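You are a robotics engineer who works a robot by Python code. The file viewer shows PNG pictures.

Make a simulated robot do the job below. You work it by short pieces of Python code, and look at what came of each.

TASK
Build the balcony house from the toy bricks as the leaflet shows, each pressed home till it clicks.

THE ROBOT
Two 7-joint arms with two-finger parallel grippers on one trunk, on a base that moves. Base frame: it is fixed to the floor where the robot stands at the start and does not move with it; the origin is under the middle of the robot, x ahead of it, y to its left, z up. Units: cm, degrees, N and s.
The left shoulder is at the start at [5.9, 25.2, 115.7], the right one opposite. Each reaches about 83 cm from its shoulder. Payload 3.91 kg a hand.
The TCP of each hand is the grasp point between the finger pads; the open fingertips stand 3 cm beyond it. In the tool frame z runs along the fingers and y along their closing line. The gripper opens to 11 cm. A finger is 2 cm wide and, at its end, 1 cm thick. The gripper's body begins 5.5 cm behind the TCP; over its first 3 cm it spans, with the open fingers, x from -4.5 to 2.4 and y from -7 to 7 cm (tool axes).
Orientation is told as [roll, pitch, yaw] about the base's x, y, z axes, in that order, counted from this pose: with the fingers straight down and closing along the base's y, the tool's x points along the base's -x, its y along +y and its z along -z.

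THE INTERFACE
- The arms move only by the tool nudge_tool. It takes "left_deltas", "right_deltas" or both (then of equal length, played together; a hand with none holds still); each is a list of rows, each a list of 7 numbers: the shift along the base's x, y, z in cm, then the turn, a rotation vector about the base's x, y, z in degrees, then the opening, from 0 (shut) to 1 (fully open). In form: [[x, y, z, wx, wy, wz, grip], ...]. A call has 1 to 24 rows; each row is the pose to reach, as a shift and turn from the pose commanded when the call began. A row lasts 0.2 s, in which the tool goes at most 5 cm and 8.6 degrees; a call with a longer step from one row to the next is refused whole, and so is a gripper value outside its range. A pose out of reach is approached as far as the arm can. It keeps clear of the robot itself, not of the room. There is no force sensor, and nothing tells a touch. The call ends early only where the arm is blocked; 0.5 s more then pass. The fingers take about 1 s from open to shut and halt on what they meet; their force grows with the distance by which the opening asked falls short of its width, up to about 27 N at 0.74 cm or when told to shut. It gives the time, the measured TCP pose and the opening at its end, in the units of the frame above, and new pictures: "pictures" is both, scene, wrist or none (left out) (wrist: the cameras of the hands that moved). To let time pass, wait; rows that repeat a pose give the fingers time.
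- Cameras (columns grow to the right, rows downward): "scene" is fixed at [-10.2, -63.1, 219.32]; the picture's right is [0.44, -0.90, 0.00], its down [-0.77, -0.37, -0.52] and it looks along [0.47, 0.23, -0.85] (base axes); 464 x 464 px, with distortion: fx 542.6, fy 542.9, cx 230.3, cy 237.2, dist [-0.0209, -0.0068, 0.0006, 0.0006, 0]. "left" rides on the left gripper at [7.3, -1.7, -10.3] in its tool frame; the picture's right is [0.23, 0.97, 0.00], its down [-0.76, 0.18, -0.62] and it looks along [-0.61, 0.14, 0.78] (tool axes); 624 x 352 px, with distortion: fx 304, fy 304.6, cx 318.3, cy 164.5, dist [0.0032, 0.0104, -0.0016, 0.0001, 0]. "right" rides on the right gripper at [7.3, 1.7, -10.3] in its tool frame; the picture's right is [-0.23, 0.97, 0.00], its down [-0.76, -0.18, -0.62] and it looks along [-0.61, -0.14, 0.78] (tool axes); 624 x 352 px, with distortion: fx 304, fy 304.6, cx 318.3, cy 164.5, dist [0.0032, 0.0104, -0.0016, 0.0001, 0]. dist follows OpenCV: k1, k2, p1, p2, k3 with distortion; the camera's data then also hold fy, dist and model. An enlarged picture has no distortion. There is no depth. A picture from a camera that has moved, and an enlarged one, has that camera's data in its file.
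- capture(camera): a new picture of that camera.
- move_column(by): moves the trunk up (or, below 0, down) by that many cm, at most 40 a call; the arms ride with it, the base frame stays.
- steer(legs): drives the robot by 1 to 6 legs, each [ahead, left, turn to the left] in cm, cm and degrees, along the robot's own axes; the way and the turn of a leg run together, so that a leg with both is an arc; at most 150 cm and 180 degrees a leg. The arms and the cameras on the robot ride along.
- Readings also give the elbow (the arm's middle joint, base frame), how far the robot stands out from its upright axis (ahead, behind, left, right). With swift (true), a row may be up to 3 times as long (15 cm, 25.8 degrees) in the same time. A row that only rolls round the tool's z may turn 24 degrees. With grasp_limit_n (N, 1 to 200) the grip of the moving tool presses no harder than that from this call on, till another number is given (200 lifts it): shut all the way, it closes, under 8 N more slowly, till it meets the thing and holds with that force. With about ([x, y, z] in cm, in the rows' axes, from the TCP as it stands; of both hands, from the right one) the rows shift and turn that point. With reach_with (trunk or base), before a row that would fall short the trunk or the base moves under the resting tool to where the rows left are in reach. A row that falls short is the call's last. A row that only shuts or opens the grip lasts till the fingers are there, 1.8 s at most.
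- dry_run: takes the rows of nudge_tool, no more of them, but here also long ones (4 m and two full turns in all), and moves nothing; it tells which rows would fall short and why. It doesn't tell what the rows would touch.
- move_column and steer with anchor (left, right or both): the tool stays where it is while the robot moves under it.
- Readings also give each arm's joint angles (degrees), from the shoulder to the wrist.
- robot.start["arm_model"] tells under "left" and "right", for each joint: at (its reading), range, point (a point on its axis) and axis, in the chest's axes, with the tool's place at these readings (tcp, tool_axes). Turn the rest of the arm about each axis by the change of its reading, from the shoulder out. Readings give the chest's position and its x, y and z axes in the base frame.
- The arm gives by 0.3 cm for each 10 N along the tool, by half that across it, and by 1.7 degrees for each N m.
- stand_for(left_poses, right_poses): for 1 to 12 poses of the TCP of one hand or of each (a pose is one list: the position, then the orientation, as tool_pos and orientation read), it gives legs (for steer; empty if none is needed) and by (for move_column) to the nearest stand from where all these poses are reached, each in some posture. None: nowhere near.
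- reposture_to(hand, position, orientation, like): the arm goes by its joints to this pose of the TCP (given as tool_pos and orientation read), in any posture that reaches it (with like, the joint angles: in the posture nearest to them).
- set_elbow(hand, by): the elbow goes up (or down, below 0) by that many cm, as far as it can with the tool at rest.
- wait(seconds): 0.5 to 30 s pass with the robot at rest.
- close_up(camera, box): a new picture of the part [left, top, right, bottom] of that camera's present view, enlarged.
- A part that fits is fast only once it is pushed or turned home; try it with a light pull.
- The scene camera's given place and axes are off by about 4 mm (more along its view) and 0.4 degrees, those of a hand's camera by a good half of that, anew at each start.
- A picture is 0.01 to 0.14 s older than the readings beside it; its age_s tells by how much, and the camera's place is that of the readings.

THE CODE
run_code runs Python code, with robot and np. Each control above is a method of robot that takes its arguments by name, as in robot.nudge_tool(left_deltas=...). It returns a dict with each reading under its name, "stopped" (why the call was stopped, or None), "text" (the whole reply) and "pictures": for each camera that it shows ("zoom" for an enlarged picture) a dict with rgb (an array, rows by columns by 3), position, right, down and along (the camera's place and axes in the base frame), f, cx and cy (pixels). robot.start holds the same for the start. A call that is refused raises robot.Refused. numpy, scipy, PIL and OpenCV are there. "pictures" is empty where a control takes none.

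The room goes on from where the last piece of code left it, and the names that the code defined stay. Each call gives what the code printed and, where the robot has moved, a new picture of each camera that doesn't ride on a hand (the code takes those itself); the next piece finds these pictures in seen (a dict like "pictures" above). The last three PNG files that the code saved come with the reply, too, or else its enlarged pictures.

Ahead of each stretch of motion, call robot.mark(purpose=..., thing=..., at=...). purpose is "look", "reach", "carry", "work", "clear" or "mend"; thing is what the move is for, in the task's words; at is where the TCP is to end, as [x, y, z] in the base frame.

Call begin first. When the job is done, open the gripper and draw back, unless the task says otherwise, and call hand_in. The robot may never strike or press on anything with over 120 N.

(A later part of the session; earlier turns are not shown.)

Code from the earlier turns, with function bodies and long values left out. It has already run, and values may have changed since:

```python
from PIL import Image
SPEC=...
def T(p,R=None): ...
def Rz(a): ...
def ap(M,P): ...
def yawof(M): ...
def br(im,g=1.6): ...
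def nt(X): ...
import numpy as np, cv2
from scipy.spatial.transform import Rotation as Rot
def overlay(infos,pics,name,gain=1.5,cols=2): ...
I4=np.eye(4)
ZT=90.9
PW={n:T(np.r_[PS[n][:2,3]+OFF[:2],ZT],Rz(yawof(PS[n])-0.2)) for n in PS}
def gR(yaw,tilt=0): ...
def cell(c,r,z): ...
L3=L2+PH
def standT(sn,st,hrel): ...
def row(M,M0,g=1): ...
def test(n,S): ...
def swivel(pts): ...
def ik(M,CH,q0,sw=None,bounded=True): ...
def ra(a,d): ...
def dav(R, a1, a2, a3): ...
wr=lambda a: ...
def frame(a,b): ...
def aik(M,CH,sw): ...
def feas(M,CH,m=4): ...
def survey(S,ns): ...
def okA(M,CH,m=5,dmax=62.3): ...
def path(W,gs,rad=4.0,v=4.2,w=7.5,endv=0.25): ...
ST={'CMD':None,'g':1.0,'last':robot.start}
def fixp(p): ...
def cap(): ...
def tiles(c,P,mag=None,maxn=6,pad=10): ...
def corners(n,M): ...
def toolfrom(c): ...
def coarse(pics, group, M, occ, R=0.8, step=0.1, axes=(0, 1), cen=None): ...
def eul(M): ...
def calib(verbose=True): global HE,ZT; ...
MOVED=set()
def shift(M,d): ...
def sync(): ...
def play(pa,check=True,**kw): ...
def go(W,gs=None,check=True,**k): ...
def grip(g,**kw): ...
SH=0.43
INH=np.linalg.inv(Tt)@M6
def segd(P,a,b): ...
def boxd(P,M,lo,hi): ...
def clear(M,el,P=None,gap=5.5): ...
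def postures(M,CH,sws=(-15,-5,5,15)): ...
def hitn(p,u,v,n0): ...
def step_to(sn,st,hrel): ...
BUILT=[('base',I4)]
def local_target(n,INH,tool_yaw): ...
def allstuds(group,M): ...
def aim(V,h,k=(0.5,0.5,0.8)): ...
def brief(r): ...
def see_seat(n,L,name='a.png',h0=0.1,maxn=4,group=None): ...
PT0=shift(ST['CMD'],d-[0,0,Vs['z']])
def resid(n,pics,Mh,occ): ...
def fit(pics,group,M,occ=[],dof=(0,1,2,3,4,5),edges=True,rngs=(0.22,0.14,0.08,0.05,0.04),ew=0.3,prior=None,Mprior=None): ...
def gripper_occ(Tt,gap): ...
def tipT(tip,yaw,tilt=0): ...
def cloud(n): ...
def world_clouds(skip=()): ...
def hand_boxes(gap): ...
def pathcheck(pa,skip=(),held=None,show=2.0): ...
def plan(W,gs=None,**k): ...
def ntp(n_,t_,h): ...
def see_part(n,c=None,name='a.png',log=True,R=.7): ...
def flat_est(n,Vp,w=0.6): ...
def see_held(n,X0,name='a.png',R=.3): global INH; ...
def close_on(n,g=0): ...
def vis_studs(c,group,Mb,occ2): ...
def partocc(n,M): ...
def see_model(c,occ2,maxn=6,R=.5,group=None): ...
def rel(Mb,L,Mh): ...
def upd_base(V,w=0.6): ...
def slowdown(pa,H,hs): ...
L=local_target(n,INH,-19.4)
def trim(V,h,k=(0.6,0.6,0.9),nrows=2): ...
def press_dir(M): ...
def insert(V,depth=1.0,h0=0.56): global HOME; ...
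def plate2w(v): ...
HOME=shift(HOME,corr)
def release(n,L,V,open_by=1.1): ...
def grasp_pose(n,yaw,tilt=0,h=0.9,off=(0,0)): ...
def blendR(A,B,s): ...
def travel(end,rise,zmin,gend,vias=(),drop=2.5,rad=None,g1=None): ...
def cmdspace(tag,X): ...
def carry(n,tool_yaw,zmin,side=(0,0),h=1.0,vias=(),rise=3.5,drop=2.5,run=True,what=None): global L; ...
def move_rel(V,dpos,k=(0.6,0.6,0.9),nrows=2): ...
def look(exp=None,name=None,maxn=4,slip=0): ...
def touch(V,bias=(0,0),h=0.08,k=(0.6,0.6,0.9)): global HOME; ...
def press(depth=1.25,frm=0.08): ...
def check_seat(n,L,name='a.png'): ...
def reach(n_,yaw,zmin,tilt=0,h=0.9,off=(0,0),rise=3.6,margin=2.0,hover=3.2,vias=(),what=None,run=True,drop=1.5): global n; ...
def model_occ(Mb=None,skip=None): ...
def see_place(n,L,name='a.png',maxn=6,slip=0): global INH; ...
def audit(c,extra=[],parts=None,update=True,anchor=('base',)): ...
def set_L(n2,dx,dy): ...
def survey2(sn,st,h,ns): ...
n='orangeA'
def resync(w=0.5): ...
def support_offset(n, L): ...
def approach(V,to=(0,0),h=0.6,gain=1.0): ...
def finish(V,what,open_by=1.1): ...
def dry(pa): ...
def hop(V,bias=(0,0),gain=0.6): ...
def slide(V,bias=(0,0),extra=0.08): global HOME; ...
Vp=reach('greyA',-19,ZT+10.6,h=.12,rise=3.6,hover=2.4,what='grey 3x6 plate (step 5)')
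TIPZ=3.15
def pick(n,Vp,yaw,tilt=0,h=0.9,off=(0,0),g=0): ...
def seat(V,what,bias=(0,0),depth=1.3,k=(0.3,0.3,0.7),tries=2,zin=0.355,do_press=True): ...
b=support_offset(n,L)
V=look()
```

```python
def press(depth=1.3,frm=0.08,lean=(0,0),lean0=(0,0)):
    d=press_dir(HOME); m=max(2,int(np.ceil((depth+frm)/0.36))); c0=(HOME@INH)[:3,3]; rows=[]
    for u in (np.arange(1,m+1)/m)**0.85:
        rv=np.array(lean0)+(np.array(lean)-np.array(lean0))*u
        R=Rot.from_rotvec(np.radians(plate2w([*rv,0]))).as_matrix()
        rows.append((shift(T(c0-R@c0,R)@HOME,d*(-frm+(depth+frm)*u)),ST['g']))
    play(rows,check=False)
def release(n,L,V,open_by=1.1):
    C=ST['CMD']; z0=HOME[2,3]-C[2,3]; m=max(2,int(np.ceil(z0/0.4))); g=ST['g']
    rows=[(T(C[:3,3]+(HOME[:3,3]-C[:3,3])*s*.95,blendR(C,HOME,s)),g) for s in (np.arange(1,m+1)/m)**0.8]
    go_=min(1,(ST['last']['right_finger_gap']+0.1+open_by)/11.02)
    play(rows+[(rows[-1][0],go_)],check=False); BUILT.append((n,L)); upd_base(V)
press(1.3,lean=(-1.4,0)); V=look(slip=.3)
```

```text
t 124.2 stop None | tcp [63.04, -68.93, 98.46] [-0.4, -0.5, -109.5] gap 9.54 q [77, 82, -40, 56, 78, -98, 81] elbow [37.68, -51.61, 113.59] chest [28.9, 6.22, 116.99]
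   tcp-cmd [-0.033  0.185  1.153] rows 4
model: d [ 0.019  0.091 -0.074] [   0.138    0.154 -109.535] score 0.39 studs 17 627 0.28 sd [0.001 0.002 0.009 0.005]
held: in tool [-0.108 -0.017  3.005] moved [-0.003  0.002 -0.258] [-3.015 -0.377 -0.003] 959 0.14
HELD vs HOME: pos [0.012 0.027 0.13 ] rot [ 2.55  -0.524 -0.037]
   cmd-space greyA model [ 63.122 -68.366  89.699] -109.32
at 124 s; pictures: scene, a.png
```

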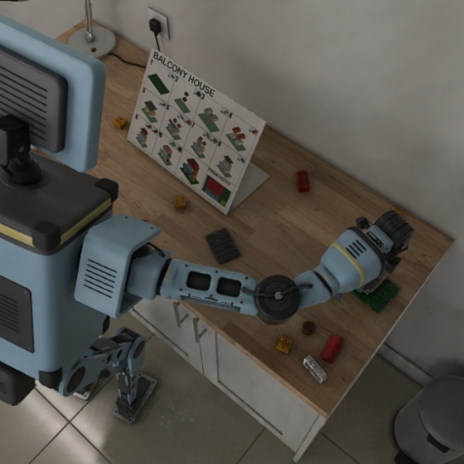

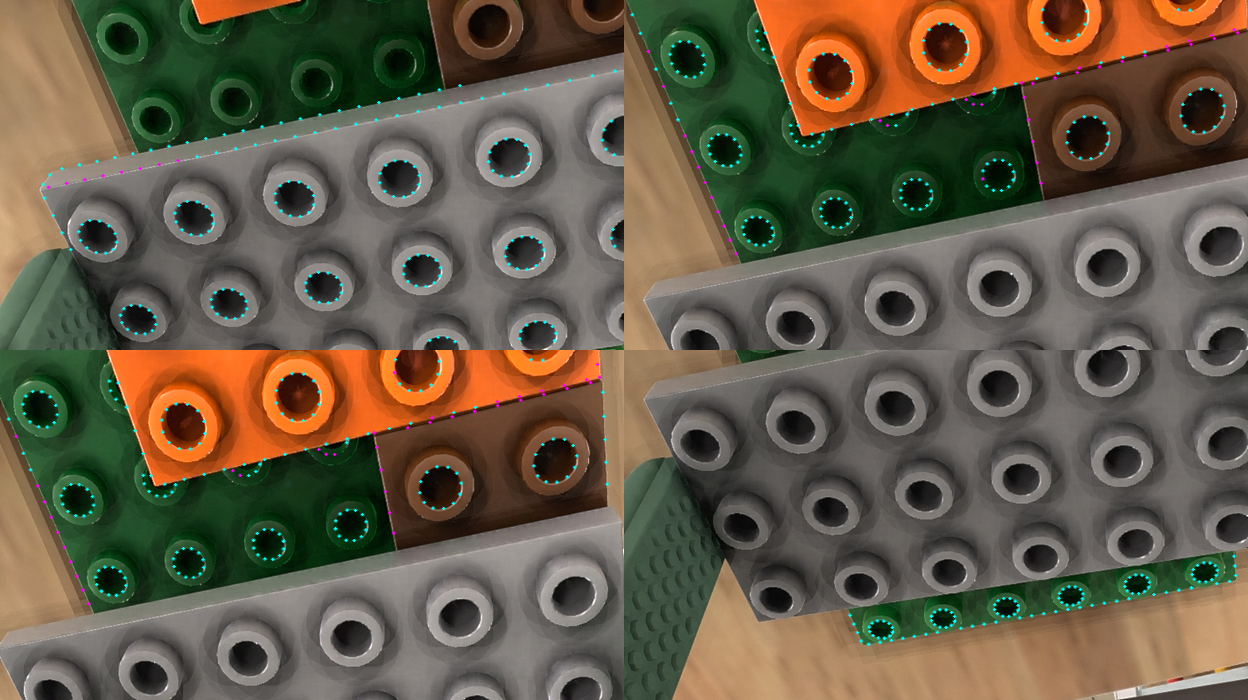

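```python
def top_press(c,r,ztop,gap,what,depth=1.9,rise_to=0.9,yaw=None,first=None,tilt=0,go_down=True):
    """fingertips on the studs at cell (c,r); ztop: stud tops at home, over the plate's bottom. Uses the command-space pose of the model."""
    global PT0
    C=ST['CMD']; yw=np.degrees(np.arctan2(-C[0,1],C[1,1])) if yaw is None else yaw
    PT0=tipT(ap(MBC,cell(c,r,ztop))[0],yw,tilt); g=gap/11.02; top=shift(PT0,[0,0,rise_to])
    robot.mark(purpose='work',thing=what+': press home from the top',at=PT0[:3,3].tolist())
    up=T([*C[:2,3],max(top[2,3],C[2,3])],C[:3,:3]); pa=[]
    if up[2,3]-C[2,3]>0.2: pa=[(shift(C,[0,0,(up[2,3]-C[2,3])*s]),ST['g']) for s in (.45,.9)]
    g0=ST['g']; m=max(2,int(np.ceil(abs(g0-g)*5)),int(np.ceil(np.linalg.norm(top[:3,3]-up[:3,3])/1.5)))
    pa+=[(T(up[:3,3]+(top[:3,3]-up[:3,3])*s,blendR(up,top,s)),g) for s in np.arange(1,m+1)/m]
    play(pa,check=False)
    if go_down: push(depth)
def push(depth,frm=0.45):
    d=press_dir(PT0); m=int(np.ceil((depth+frm)/0.42))
    play([(shift(PT0,[0,0,frm]),ST['g'])]*(ST['CMD'][2,3]-PT0[2,3]>frm+.1)+[(shift(PT0,d*s if s>0 else [0,0,-s]),ST['g']) for s in -frm+(depth+frm)*(np.arange(1,m+1)/m)**0.9],check=False)
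def unpush(up=0.3):
    C=ST['CMD']; z0=PT0[2,3]-C[2,3]; m=max(2,int(np.ceil(z0/0.45)))
    return [(T(C[:3,3]+(PT0[:3,3]-C[:3,3])*s,C[:3,:3]),ST['g']) for s in (np.arange(1,m+1)/m)**0.8]+[(shift(PT0,[0,0,up]),ST['g'])]
def model_in_cmd():
    global MBC
    c=cap(); Tt=toolfrom(c); occ=gripper_occ(Tt,ST['last']['right_finger_gap'])
    Mb2,ib,pb=see_model(c,occ+partocc(BUILT[-1][0],PW['base']@BUILT[-1][1]@T([0,0,.15])),4,group=BUILT[:-1])
    M=ST['CMD']@np.linalg.inv(Tt)@Mb2; cc=BUILT[-1][1][:3,3]; R=Rz(yawof(M)); MBC=T(ap(M,cc)[0]-R@cc,R); upd_base(dict(Mb=Mb2)); print('   model in cmd space',MBC[:3,3],yawof(MBC))
HOME=shift(HOME,[0,0,-0.13])
robot.mark(purpose='clear',thing='grey 3x6 plate (step 5)',at=HOME[:3,3].tolist())
release(n,L,V,open_by=1.1); model_in_cmd()
top_press(5.7,1.5,L3+SH,2.2,'grey 3x6 plate (step 5)',rise_to=1.0,go_down=False)
Image.fromarray(br(cap()['rgb'])).save('b.png')
```

```text
t 125.2 stop None | tcp [63.0, -68.91, 98.48] [0.1, -0.1, -109.5] gap 10.7 q [76, 83, -40, 57, 80, -97, 82] elbow [37.49, -51.71, 114.03] chest [29.13, 6.0, 116.99]
   tcp-cmd [-0.003  0.178  0.06 ] rows 4
model: d [-0.051 -0.017  0.098] [   0.087    0.092 -109.55 ] score 0.35 studs 19 652 0.3 sd [0.001 0.002 0.009 0.006]
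   model in cmd space [ 63.204 -68.433  90.778] -109.29380440101428
t 126.8 stop None | tcp [65.01, -70.15, 100.55] [0.2, 0.3, -109.5] gap 2.2 q [91, 75, -43, 45, 68, -102, 75] elbow [41.78, -50.54, 113.79] chest [29.12, 5.99, 117.04]
   tcp-cmd [-0.089  0.133  0.072] rows 6
at 127 s; pictures: scene, b.png
```

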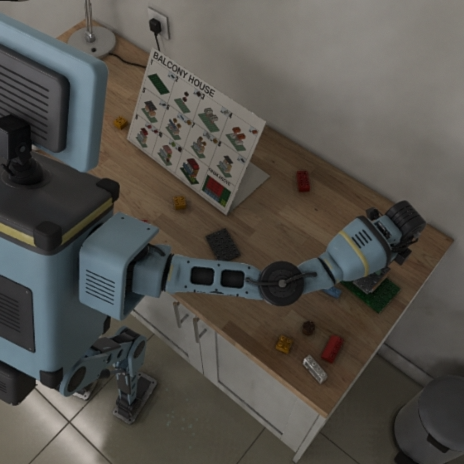

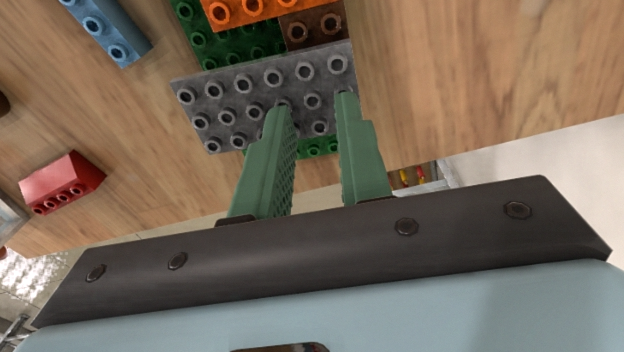

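```python
def check_seat(n,L,name='a.png',h0=0.0):
    c=cap(); Tt=toolfrom(c); occ=gripper_occ(Tt,ST['last']['right_finger_gap']); grp=[b for b in BUILT if b[0]!=n]
    Mb2,ib,pb=see_model(c,occ+partocc(n,PW['base']@L@T([0,0,h0])),4,group=grp)
    Mh=Mb2@L@T([0,0,h0]); ph=tiles(c,corners(n,Mh),pad=10,maxn=4); occ3=occ+model_occ(Mb2,skip=n)
    Mh2,ih=fit(ph,[(n,I4)],Mh,occ3,rngs=(.18,.14,.1,.06,.04),prior=[.3,.3,.3,.5,.5,1],ew=.1); pos,rot=rel(Mb2,L,Mh2)
    print('SEAT',n,'pos',pos,'rot',rot,ih['n'],ih['rms'],'| tips vs stud tops %.2f'%(ap(np.linalg.inv(Mb2@L)@Tt,[0,0,TIPZ])[0,2]-SPEC[n][2]-SH))
    if name: overlay([ih,ib],(ph[:2]+pb)[:4],name)
    upd_base(dict(Mb=Mb2)); return pos,rot
push(1.8); pos,rot=check_seat(n,L)
```

```text
Traceback (most recent call last):
  File "code101", line 10, in <module>
    push(1.8); pos,rot=check_seat(n,L)
    ~~~~^^^^^
  File "code100", line 16, in push
    play([(shift(PT0,[0,0,frm]),ST['g'])]*(ST['CMD'][2,3]-PT0[2,3]>frm+.1)+[(shift(PT0,d*s if s>0 else [0,0,-s]),ST['g']) for s in -frm+(depth+frm)*(np.arange(1,m+1)/m)**0.9],check=False)
         ~~~~~~~~~~~~~~~~~~~~~~~~~~~~~~~~^^~~~~~~~~~~~~~~~~~~~~~~~~~~~~~~~
TypeError: can't multiply sequence by non-int of type 'numpy.bool'
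at 127 s; pictures: none, as the robot has not moved
```

```python
def push(depth,frm=0.45):
    d=press_dir(PT0); m=int(np.ceil((depth+frm)/0.42))
    play([(shift(PT0,[0,0,frm]),ST['g'])]*int(ST['CMD'][2,3]-PT0[2,3]>frm+.1)+[(shift(PT0,d*s if s>0 else [0,0,-s]),ST['g']) for s in -frm+(depth+frm)*(np.arange(1,m+1)/m)**0.9],check=False)
push(1.8); pos,rot=check_seat(n,L)
```

```text
t 128.4 stop None | tcp [64.98, -70.21, 99.56] [0.8, -0.2, -109.6] gap 2.05 q [88, 75, -43, 45, 70, -100, 75] elbow [41.36, -50.74, 113.7] chest [28.99, 6.3, 117.02]
   tcp-cmd [-0.119  0.073  1.882] rows 7
model: d [ 0.091 -0.124  0.042] [   0.125   -0.045 -109.508] score 0.38 studs 15 435 0.39 sd [0.002 0.005 0.017 0.014]
SEAT greyA pos [-0.006  0.023  0.04 ] rot [ 0.736 -0.079  0.058] 813 0.14 | tips vs stud tops 0.05
at 128 s; pictures: scene, a.png
```

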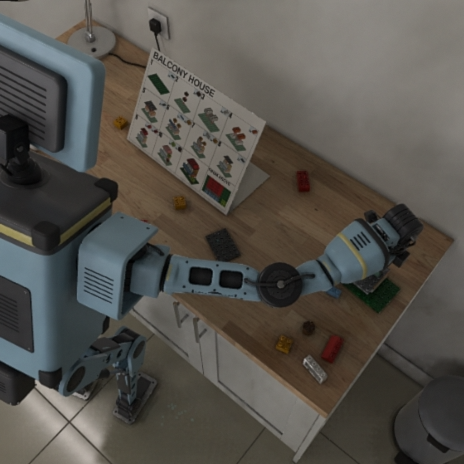

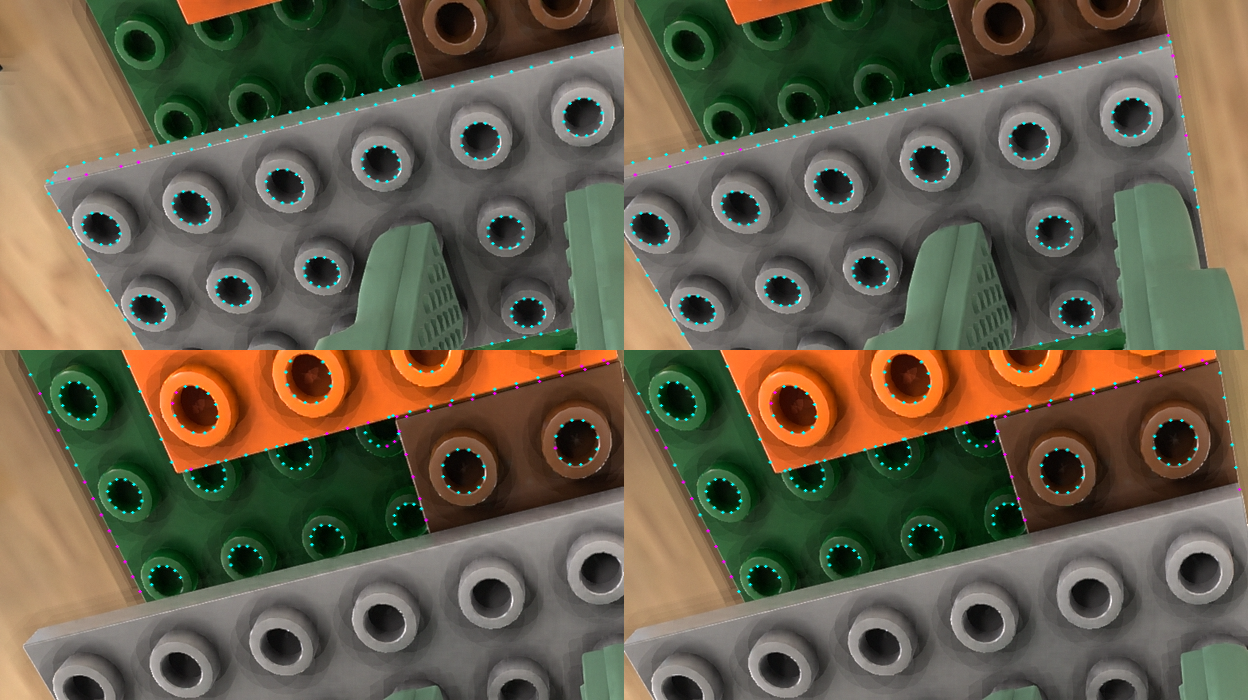

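```python
def lean_push(depth,lean,nrows=3):
    d=press_dir(PT0); c0=ap(PT0,[0,0,TIPZ])[0]; R=Rot.from_rotvec(np.radians(plate2w([*lean,0]))).as_matrix()
    M=shift(T(c0-R@c0,R)@PT0,d*depth); C=ST['CMD']
    play([(T(C[:3,3]+(M[:3,3]-C[:3,3])*s,blendR(C,M,s)),ST['g']) for s in np.arange(1,nrows+1)/nrows],check=False)
def unpush(up=0.3):
    C=ST['CMD']; z0=PT0[2,3]-C[2,3]; m=max(2,int(np.ceil(z0/0.45)))
    return [(T(C[:3,3]+(PT0[:3,3]-C[:3,3])*s,blendR(C,PT0,s)),ST['g']) for s in (np.arange(1,m+1)/m)**0.8]+[(shift(PT0,[0,0,up]),ST['g'])]
lean_push(2.05,(-2.2,0)); pos,rot=check_seat(n,L)
Mb_=audit(cap())
```

```text
t 129.3 stop None | tcp [64.98, -70.19, 99.53] [-0.4, -0.2, -109.6] gap 2.16 q [90, 74, -43, 43, 68, -101, 74] elbow [42.26, -50.6, 113.47] chest [28.77, 6.39, 117.0]
   tcp-cmd [-0.233  0.133  2.104] rows 3
model: d [-0.157  0.05   0.06 ] [   0.048   -0.064 -109.432] score 0.38 studs 14 409 0.34 sd [0.002 0.004 0.013 0.01 ]
SEAT greyA pos [-0.004  0.021  0.028] rot [-0.06   0.175  0.071] 812 0.14 | tips vs stud tops 0.01
anchor [   0.5      0.178 -109.373] 11 0.37 [0.003 0.001 0.006 0.041 0.087 0.02 ]
  brownA   studs 2 top [-0.005  0.052 -0.027] rot [ 0.02  -0.098 -0.124] 0.18 sd z 0.010
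  orangeB  studs 2 top [-0.005  0.022  0.02 ] rot [ 0.264  0.08  -0.092] 0.13 sd z 0.009
  greyA    studs 13 top [-0.012  0.052  0.002] rot [-0.521 -0.083  0.006] 0.15 sd z 0.001
at 129 s; pictures: scene, a.png
```

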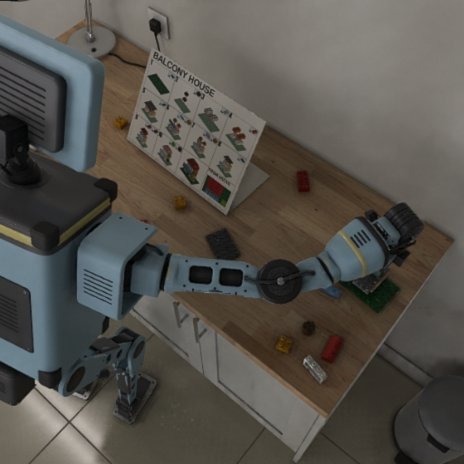

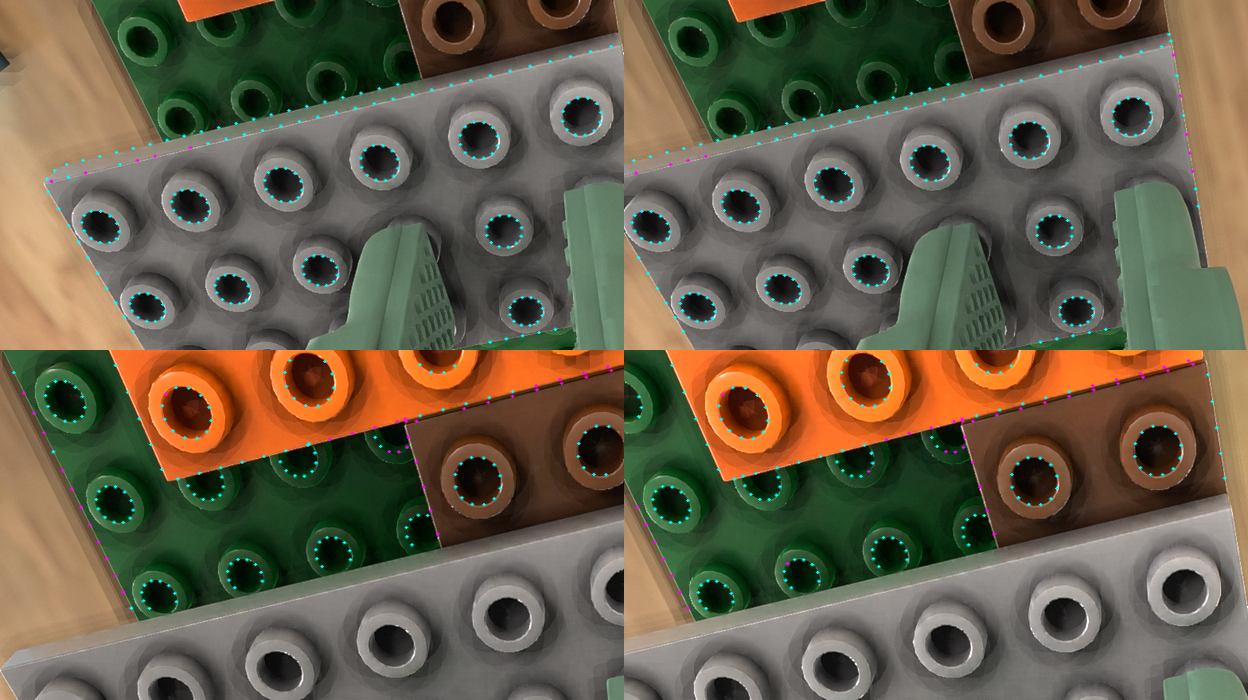

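```python
set_L('greyA',0.0,0.02)
robot.mark(purpose='clear',thing='grey 3x6 plate (step 5)',at=shift(PT0,[0,0,.4])[:3,3].tolist())
play(unpush(0.5),check=False)
pa=reach('greyB',16,ZT+10.4,h=.12,rise=2.0,hover=2.4,vias=[ntp(66,-12,10.4),ntp(60,12,9.5)],run=False); dry(pa)
```

```text
t 131.0 stop None | tcp [65.17, -70.27, 100.09] [-0.1, 0.2, -109.6] gap 2.19 q [91, 74, -42, 44, 68, -102, 75] elbow [42.17, -50.6, 113.87] chest [29.13, 6.07, 116.96]
   tcp-cmd [0.071 0.013 0.112] rows 6
clearances: tip-table 0.12@24, tip-greyB 0.71@24, tip-greyA 1.16@0 | rows 25
   dry: every row is in reach
at 131 s; pictures: scene
```

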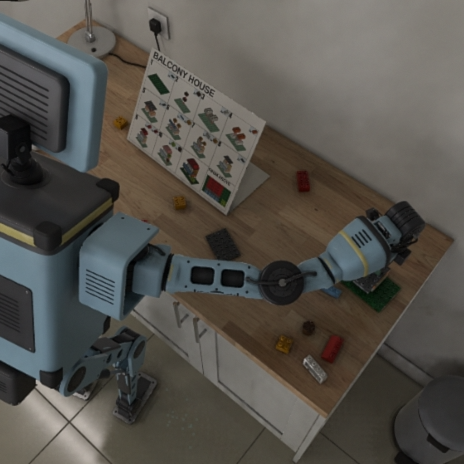

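```python
robot.mark(purpose='reach',thing='second grey 3x6 plate (step 5)',at=grasp_pose('greyB',16,0,.1)[0][:3,3].tolist())
play(pa); n='greyB'; Vp=see_part(n)
assert abs(Vp['X'][1,3])<0.45
pick(n,Vp,16,h=.08)
pa=carry(n,70.5,ZT+11,side=(-0.6,0),h=1.1,vias=[ntp(60,12,10),ntp(66,-12,11)],run=False); dry(pa+[(shift(pa[-1][0],[0,0,-2.3]),0)])
```

```text
t 135.9 stop None | tcp [57.36, 11.92, 96.56] [-0.1, -0.4, 15.7] gap 10.96 q [108, 3, -86, 112, 85, -96, 93] elbow [64.36, -18.34, 112.85] chest [29.01, 6.03, 117.28]
   tcp-cmd [0.041 0.071 0.027] rows 23
greyB score 0.4 d [ 0.058 -0.045  0.034] rp [ 0.009 -0.047] dyaw -0.04 1190 0.18 | in tool [ 0.036 -0.161  5.711]
clearances: tip-table 0.05@3, tip-greyB 0.71@2 | rows 4
t 137.1 stop None | tcp [57.36, 12.05, 94.36] [-0.1, -0.3, 15.7] gap 10.96 q [106, 4, -89, 112, 82, -94, 92] elbow [64.11, -18.36, 111.54] chest [29.02, 6.03, 117.28]
   tcp-cmd [0.006 0.228 0.295] rows 4
greyB score 0.4 d [ 0.016 -0.05  -0.001] rp [ 0.041 -0.039] dyaw 0.01 933 0.2 | in tool [ 0.059 -0.166  3.356]
   expected in tool [-0.    0.    3.23]
t 138.0 stop None | tcp [57.36, 12.04, 94.35] [-0.1, -0.3, 15.7] gap 9.48 q [106, 4, -89, 112, 82, -94, 92] elbow [64.11, -18.36, 111.54] chest [29.02, 6.02, 117.28]
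   tcp-cmd [0.006 0.218 0.285] rows 1
held greyB score 0.4 in tool [ 0.054 -0.012  3.344] rp world [0.032 0.01 ] vs before [-0.006 -0.012 -0.013] [-0.046  0.008 -0.015] 975 0.16
clearances: held-table 0.60@0, held-orangeB 0.67@21, held-brownA 0.67@21, held-greyA 0.76@21, tip-table 0.81@0, tip-orangeB 0.92@21, tip-brownA 1.30@21 | rows 22
   dry: every row is in reach
at 138 s; pictures: scene, a.png
```

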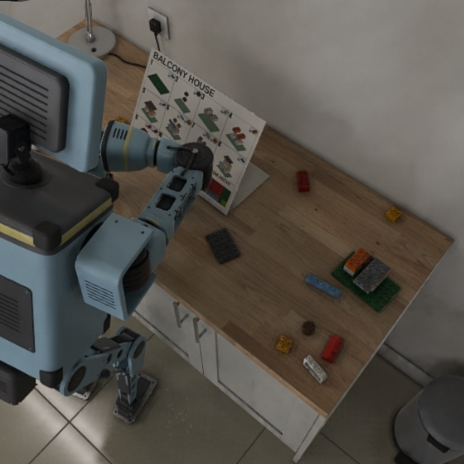

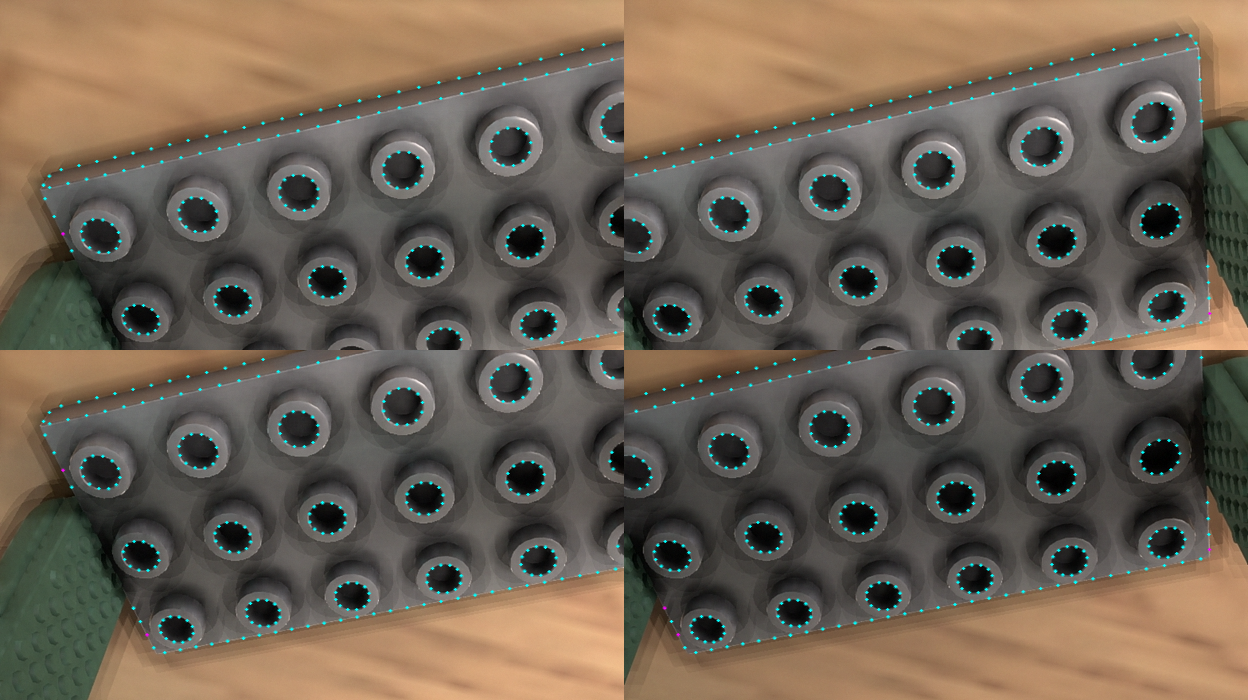

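```python
V=carry(n,70.5,ZT+11,side=(-0.6,0),h=1.1,vias=[ntp(60,12,10),ntp(66,-12,11)],what='second grey 3x6 plate (step 5)')
b=support_offset(n,L); print('support',b)
V=approach(V,(-0.09,b[1]),h=0.56)
```

```text
clearances: held-table 0.60@0, held-orangeB 0.67@21, held-brownA 0.67@21, held-greyA 0.76@21, tip-table 0.81@0, tip-orangeB 0.92@21, tip-brownA 1.30@21 | rows 22
t 142.8 stop None | tcp [64.63, -63.99, 99.72] [-0.1, 0.2, 70.5] gap 9.48 q [97, 86, -65, 70, 86, -96, -87] elbow [36.09, -52.02, 115.82] chest [29.09, 6.03, 116.87]
   tcp-cmd [-0.064 -0.115 -0.062] rows 22
model: d [ 0.252 -0.066 -0.067] [  -0.007    0.029 -109.39 ] score 0.38 studs 9 300 0.23 sd [0.001 0.002 0.041 0.011]
held: in tool [ 0.046 -0.012  3.34 ] moved [-0.008 -0.    -0.004] [-0.052  0.065 -0.04 ] 968 0.13
HELD vs HOME: pos [-0.418 -0.37   1.15 ] rot [-0.163 -0.462 -0.243]
   cmd-space greyB model [ 63.62  -68.18   90.783] -109.17
support [ 0.014 -0.017]
t 143.5 stop None | tcp [64.86, -64.31, 99.18] [-0.1, -0.6, 70.9] gap 9.48 q [96, 85, -65, 67, 87, -95, -89] elbow [36.92, -52.2, 115.32] chest [29.1, 6.03, 116.87]
   tcp-cmd [-0.048  0.001 -0.013] rows 2
model: d [ 0.053 -0.083  0.025] [   0.009   -0.24  -109.335] score 0.39 studs 10 242 0.18 sd [0.    0.002 0.051 0.009]
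held: in tool [ 0.046 -0.012  3.341] moved [-0.    -0.     0.001] [0.012 0.012 0.003] 894 0.14
HELD vs HOME: pos [-0.061  0.174  0.459] rot [-0.028  0.487  0.207]
   cmd-space greyB model [ 63.402 -68.146  90.937] -109.43
   >>> move error [ 0.029  0.192 -0.101]
at 144 s; pictures: scene, a.png
```

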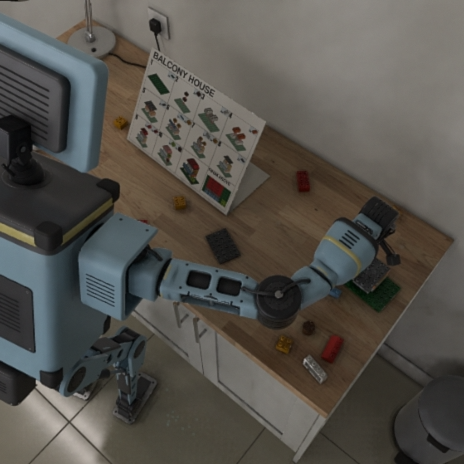

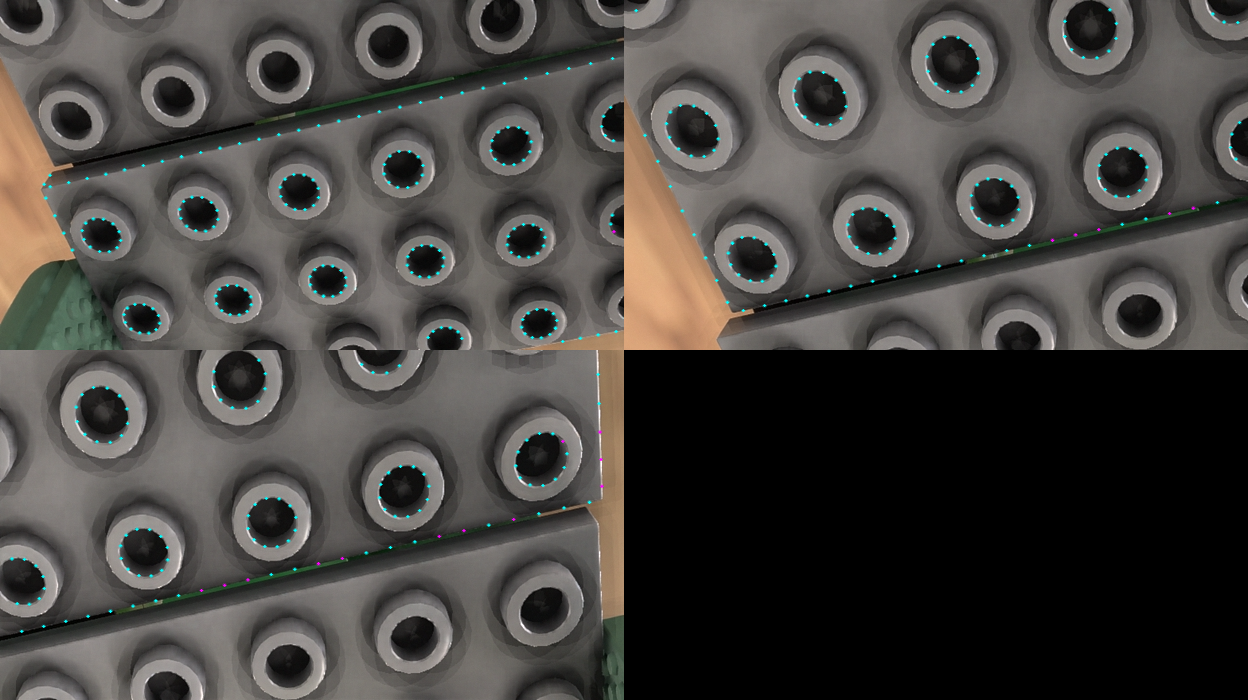

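```python
V=seat(V,'second grey 3x6 plate (step 5)',bias=(-0.005,-0.012),k=(.3,.5,.6),do_press=False,tries=1)
```

```text
t 144.5 stop None | tcp [64.68, -64.25, 99.07] [-0.4, -0.2, 70.8] gap 9.48 q [96, 86, -65, 69, 87, -95, -88] elbow [36.42, -52.2, 115.59] chest [29.08, 6.06, 116.88]
   tcp-cmd [-0.038  0.046  0.256] rows 3
model: d [0.085 0.144 0.055] [  -0.023   -0.349 -109.347] score 0.39 studs 9 243 0.16 sd [0.    0.001 0.041 0.008]
held: in tool [ 0.047 -0.013  3.342] moved [ 0.001 -0.001  0.   ] [0.006 0.006 0.004] 941 0.12
HELD vs HOME: pos [-0.096 -0.044  0.425] rot [0.291 0.253 0.044]
   cmd-space greyB model [ 63.38  -68.231  90.586] -109.39
   >>> move error [-0.091 -0.032  0.345]
not entered: slide
t 145.6 stop None | tcp [64.71, -64.36, 99.14] [-0.4, -0.2, 70.8] gap 9.48 q [95, 86, -65, 68, 87, -94, -89] elbow [36.42, -52.2, 115.59] chest [29.08, 6.08, 116.88]
   tcp-cmd [-0.008  0.014  0.326] rows 4
model: d [-0.013 -0.043  0.125] [   0.083   -0.223 -109.219] score 0.39 studs 10 243 0.17 sd [0.    0.001 0.044 0.008]
held: in tool [ 0.046 -0.013  3.342] moved [-0.001 -0.     0.   ] [-0.003 -0.025 -0.006] 892 0.14
HELD vs HOME: pos [-0.002  0.005  0.363] rot [ 0.169  0.118 -0.002]
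   cmd-space greyB model [ 63.383 -68.194  90.636] -109.34
NOT ENTERED
at 146 s; pictures: scene, a.png
```

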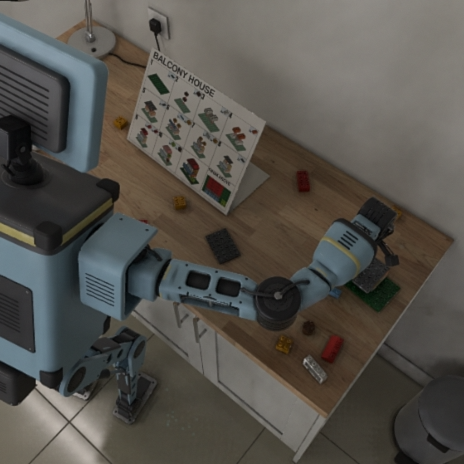

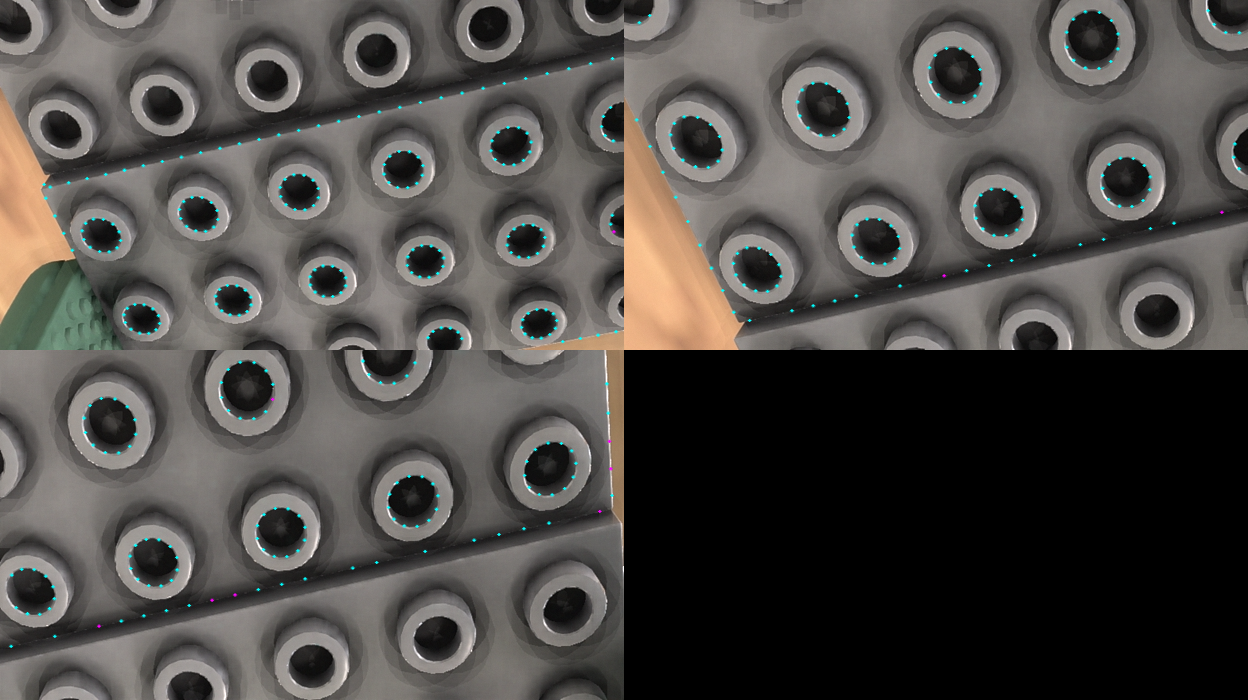

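```python
press(0.55,lean=(-0.7,0)); V=look(slip=.2)
assert V['pos'][2]<0.33
HOME=shift(HOME,[0,0,V['pos'][2]+(INH[2,3]-3.342)])
robot.mark(purpose='clear',thing='second grey 3x6 plate (step 5)',at=HOME[:3,3].tolist())
release(n,L,V,open_by=1.1); model_in_cmd()
top_press(2.3,1.5,L3+SH,2.2,'second grey 3x6 plate (step 5)',rise_to=1.0,go_down=False)
def push(depth,frm=0.45,lean=(0,0)):
    d=press_dir(PT0); m=int(np.ceil((depth+frm)/0.42)); c0=ap(PT0,[0,0,TIPZ])[0]; rows=[(shift(PT0,[0,0,frm]),ST['g'])]*int(ST['CMD'][2,3]-PT0[2,3]>frm+.1)
    for u in (np.arange(1,m+1)/m)**0.9:
        s=-frm+(depth+frm)*u; R=Rot.from_rotvec(np.radians(plate2w([*lean,0]))*u).as_matrix()
        rows.append((shift(T(c0-R@c0,R)@PT0,d*s if s>0 else [0,0,-s]),ST['g']))
    play(rows,check=False)
push(2.0,lean=(-1.6,0)); pos,rot=check_seat(n,L)
```

```text
t 146.2 stop None | tcp [64.7, -64.35, 99.1] [-0.6, -0.3, 70.8] gap 9.48 q [95, 86, -65, 68, 87, -94, -89] elbow [36.24, -52.18, 115.47] chest [29.09, 6.06, 116.8]
   tcp-cmd [-0.057  0.037  0.916] rows 2
model: d [-0.028  0.045  0.09 ] [  -0.028   -0.128 -109.253] score 0.39 studs 10 245 0.17 sd [0.    0.002 0.043 0.008]
held: in tool [ 0.046 -0.012  3.341] moved [ 0.     0.001 -0.   ] [-0.002  0.009 -0.002] 892 0.15
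HELD vs HOME: pos [-0.005  0.009  0.324] rot [ 0.477  0.118 -0.041]
   cmd-space greyB model [ 63.301 -68.168  90.047] -109.30
t 147.3 stop None | tcp [64.72, -64.35, 98.91] [-0.2, -0.3, 71.0] gap 10.69 q [95, 86, -65, 68, 87, -95, -89] elbow [36.38, -52.2, 115.53] chest [29.19, 6.1, 116.72]
   tcp-cmd [ 0.     0.024 -0.104] rows 4
model: d [ 0.048  0.096 -0.021] [  -0.014   -0.087 -109.108] score 0.38 studs 10 202 0.2 sd [0.    0.002 0.051 0.01 ]
   model in cmd space [ 63.417 -68.172  90.982] -109.30101489220989
t 149.0 stop None | tcp [67.23, -64.76, 100.67] [0.3, -0.1, 70.7] gap 2.16 q [99, 80, -62, 60, 81, -100, -91] elbow [40.13, -51.48, 115.23] chest [29.19, 6.11, 116.73]
   tcp-cmd [ 0.12   0.128 -0.012] rows 6
t 150.5 stop None | tcp [67.15, -64.75, 99.52] [0.0, -0.1, 70.7] gap 2.18 q [97, 79, -62, 59, 82, -98, -92] elbow [39.98, -51.46, 114.85] chest [28.97, 6.27, 116.87]
   tcp-cmd [-0.043  0.167  1.84 ] rows 7
model: d [-0.051  0.067 -0.026] [  -0.158   -0.162 -109.229] score 0.38 studs 7 134 0.22 sd [0.001 0.002 0.114 0.016]
SEAT greyB pos [-0.     0.026  0.012] rot [ 0.052  0.055 -0.148] 624 0.28 | tips vs stud tops -0.01
at 151 s; pictures: scene, a.png
```

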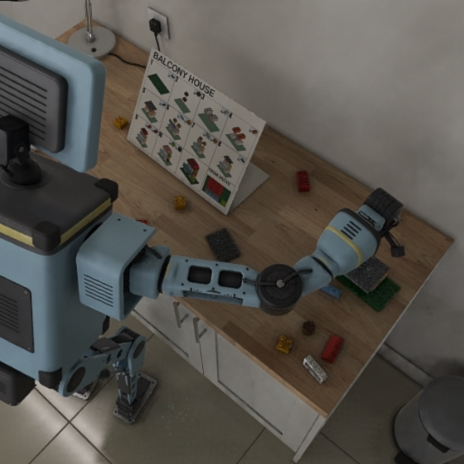

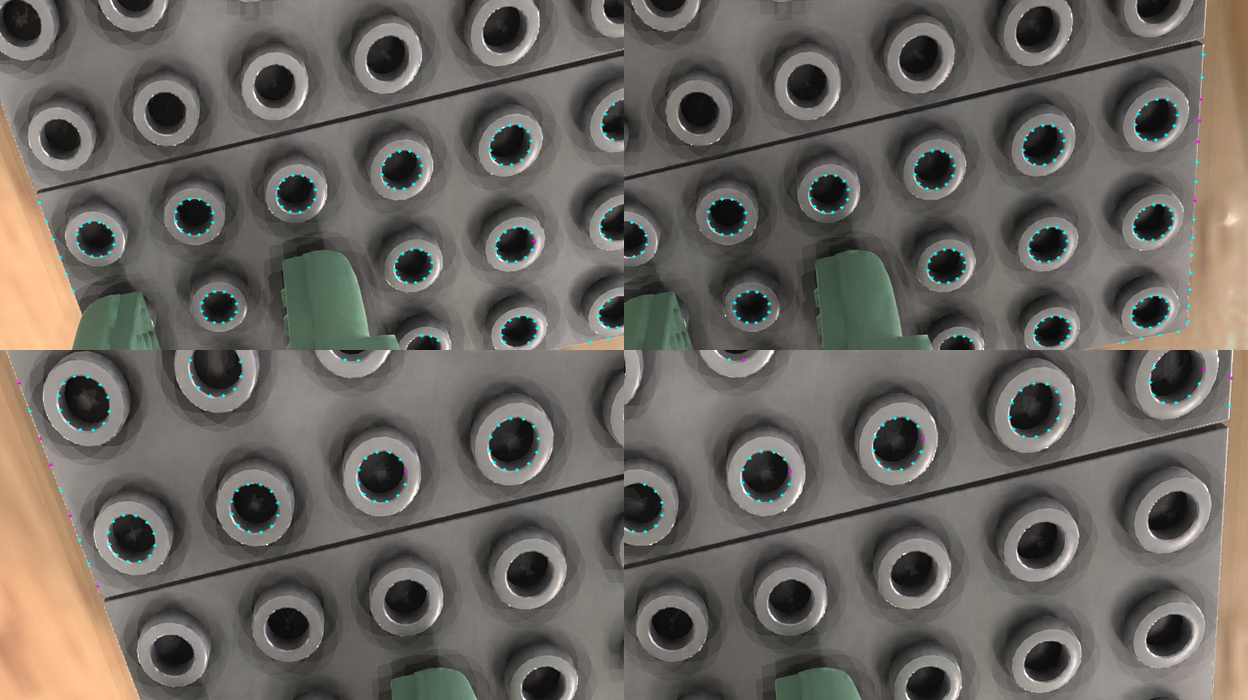

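```python
set_L('greyB',0.0,0.02)
robot.mark(purpose='clear',thing='second grey 3x6 plate (step 5)',at=shift(PT0,[0,0,.4])[:3,3].tolist())
play(unpush(0.5),check=False)
pa=reach('blue',83.5,ZT+10.4,h=.9,rise=1.0,margin=1.7,run=False); dry(pa+[(grasp_pose('blue',83.5)[0],.3)])
```

```text
t 152.7 stop None | tcp [67.2, -64.89, 100.04] [0.2, 0.1, 70.8] gap 2.16 q [98, 80, -62, 60, 82, -99, -91] elbow [39.75, -51.27, 115.05] chest [29.11, 5.97, 116.86]
   tcp-cmd [ 0.09  -0.002 -0.142] rows 6
clearances: tip-blue 0.85@7, tip-table 0.90@7, finger-greyB 1.01@6, tip-greyB 1.09@0, finger-blue 1.32@7 | rows 8
   dry: every row is in reach
at 153 s; pictures: scene
```

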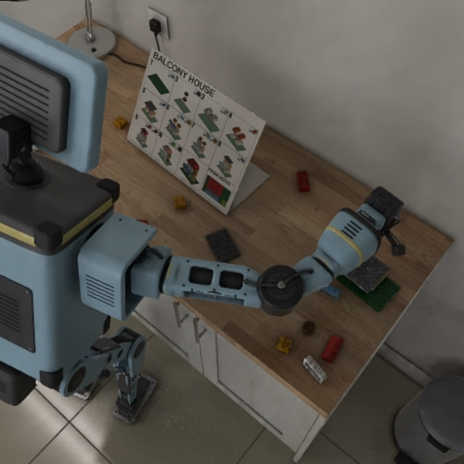

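```python
robot.mark(purpose='reach',thing='blue 1x6 brick (step 6)',at=grasp_pose('blue',83.5)[0][:3,3].tolist())
play(pa); n='blue'; Vp=see_part(n)
pick(n,Vp,83.5,h=.9)
pa=carry(n,70.8,ZT+11.3,run=False,drop=1.0); dry(pa)
```

```text
t 154.4 stop None | tcp [56.91, -58.46, 97.86] [0.0, 0.0, 83.3] gap 3.24 q [93, 104, -73, 97, 95, -86, -90] elbow [26.61, -52.33, 118.64] chest [29.08, 5.97, 116.9]
   tcp-cmd [ 0.126  0.215 -0.253] rows 6
blue score 0.38 d [-0.018 -0.039  0.036] rp [ 0.385 -0.13 ] dyaw 0.02 321 0.19 | in tool [ 0.197 -0.154  7.155]
clearances: tip-blue 0.85@2, tip-table 0.97@3 | rows 4
t 155.8 stop None | tcp [56.78, -58.67, 94.96] [0.0, 0.0, 83.3] gap 3.24 q [91, 103, -76, 96, 94, -81, -90] elbow [27.05, -52.21, 118.66] chest [29.09, 5.97, 116.9]
   tcp-cmd [ 0.014  0.025 -0.02 ] rows 4
blue score 0.38 d [0.06  0.025 0.031] rp [0.261 0.113] dyaw 0.04 423 0.22 | in tool [-0.042 -0.093  4.142]
   expected in tool [0.   0.   4.05]
t 156.6 stop None | tcp [56.82, -58.65, 95.07] [0.0, 0.0, 83.3] gap 1.47 q [91, 103, -76, 96, 94, -81, -90] elbow [27.05, -52.21, 118.66] chest [29.09, 5.98, 116.9]
   tcp-cmd [0.054 0.045 0.09 ] rows 1
held blue score 0.36 in tool [-0.041 -0.015  4.236] rp world [ 0.186 -0.007] vs before [ 0.001 -0.015  0.094] [-0.102  0.004  0.373] 305 0.26
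clearances: held-greyA 0.57@5, held-greyB 0.57@5, held-table 0.57@0 | rows 6
   dry: every row is in reach
at 157 s; pictures: scene, a.png
```

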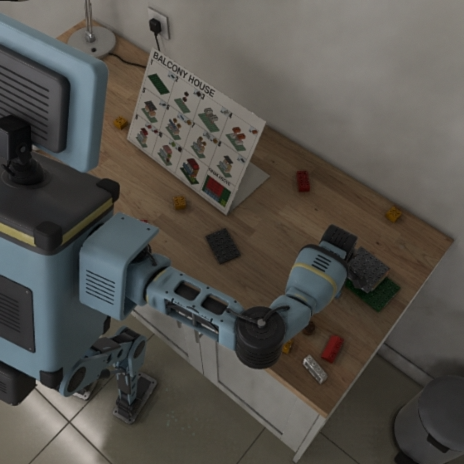

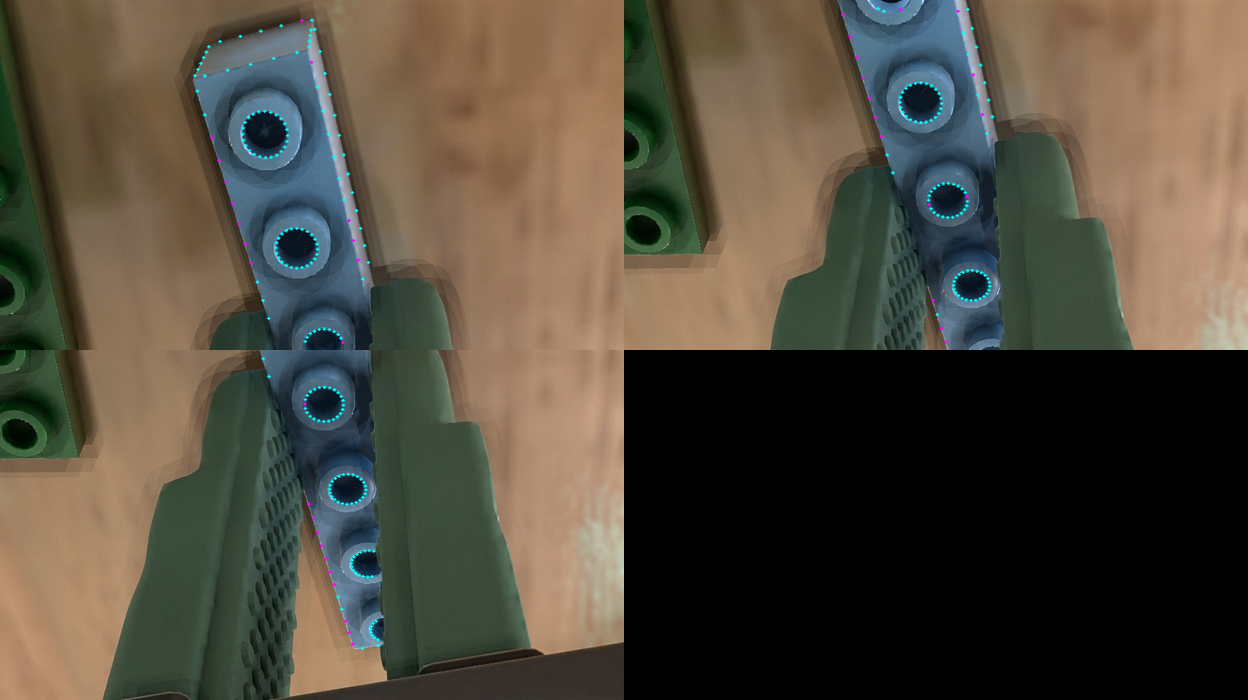

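```python
V=carry(n,70.8,ZT+11.5,drop=1.0,what='blue 1x6 brick (step 6)')
b=support_offset(n,L); print('support',b)
V=approach(V,b,h=0.6,gain=0.85)
```

```text
clearances: held-greyA 0.57@5, held-greyB 0.57@5, held-table 0.59@0 | rows 6
t 158.2 stop None | tcp [60.29, -65.23, 101.2] [0.1, 0.0, 71.2] gap 1.47 q [92, 93, -62, 74, 90, -96, -90] elbow [32.35, -52.84, 117.04] chest [29.09, 5.98, 116.9]
   tcp-cmd [ 0.191  0.135 -0.088] rows 6
model: d [ 0.017 -0.051 -0.012] [  -0.001   -0.135 -109.213] score 0.39 studs 25 1493 0.18 sd [0.001 0.001 0.009 0.004]
held: in tool [-0.052 -0.02   4.25 ] moved [-0.011 -0.005  0.014] [-0.085 -0.176 -0.065] 311 0.3
HELD vs HOME: pos [-0.109  0.045  1.079] rot [-0.101  0.131  0.291]
   cmd-space blue model [ 63.283 -68.245  90.838] -109.44
support [0.   0.02]
t 159.0 stop None | tcp [60.19, -65.4, 100.83] [0.1, 0.0, 70.8] gap 1.47 q [92, 94, -62, 74, 90, -95, -90] elbow [32.1, -52.52, 116.85] chest [29.1, 5.97, 116.9]
   tcp-cmd [0.145 0.042 0.02 ] rows 2
model: d [ 0.137 -0.046  0.061] [   0.146   -0.116 -109.174] score 0.38 studs 25 645 0.17 sd [0.001 0.002 0.013 0.006]
held: in tool [-0.055 -0.014  4.25 ] moved [-0.003  0.006  0.   ] [-0.158 -0.051 -0.014] 309 0.33
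HELD vs HOME: pos [ 0.011 -0.057  0.601] rot [-0.257  0.223 -0.192]
   cmd-space blue model [ 63.377 -68.241  90.844] -109.17
   >>> move error [ 0.027 -0.081  0.001]
at 159 s; pictures: scene, a.png
```

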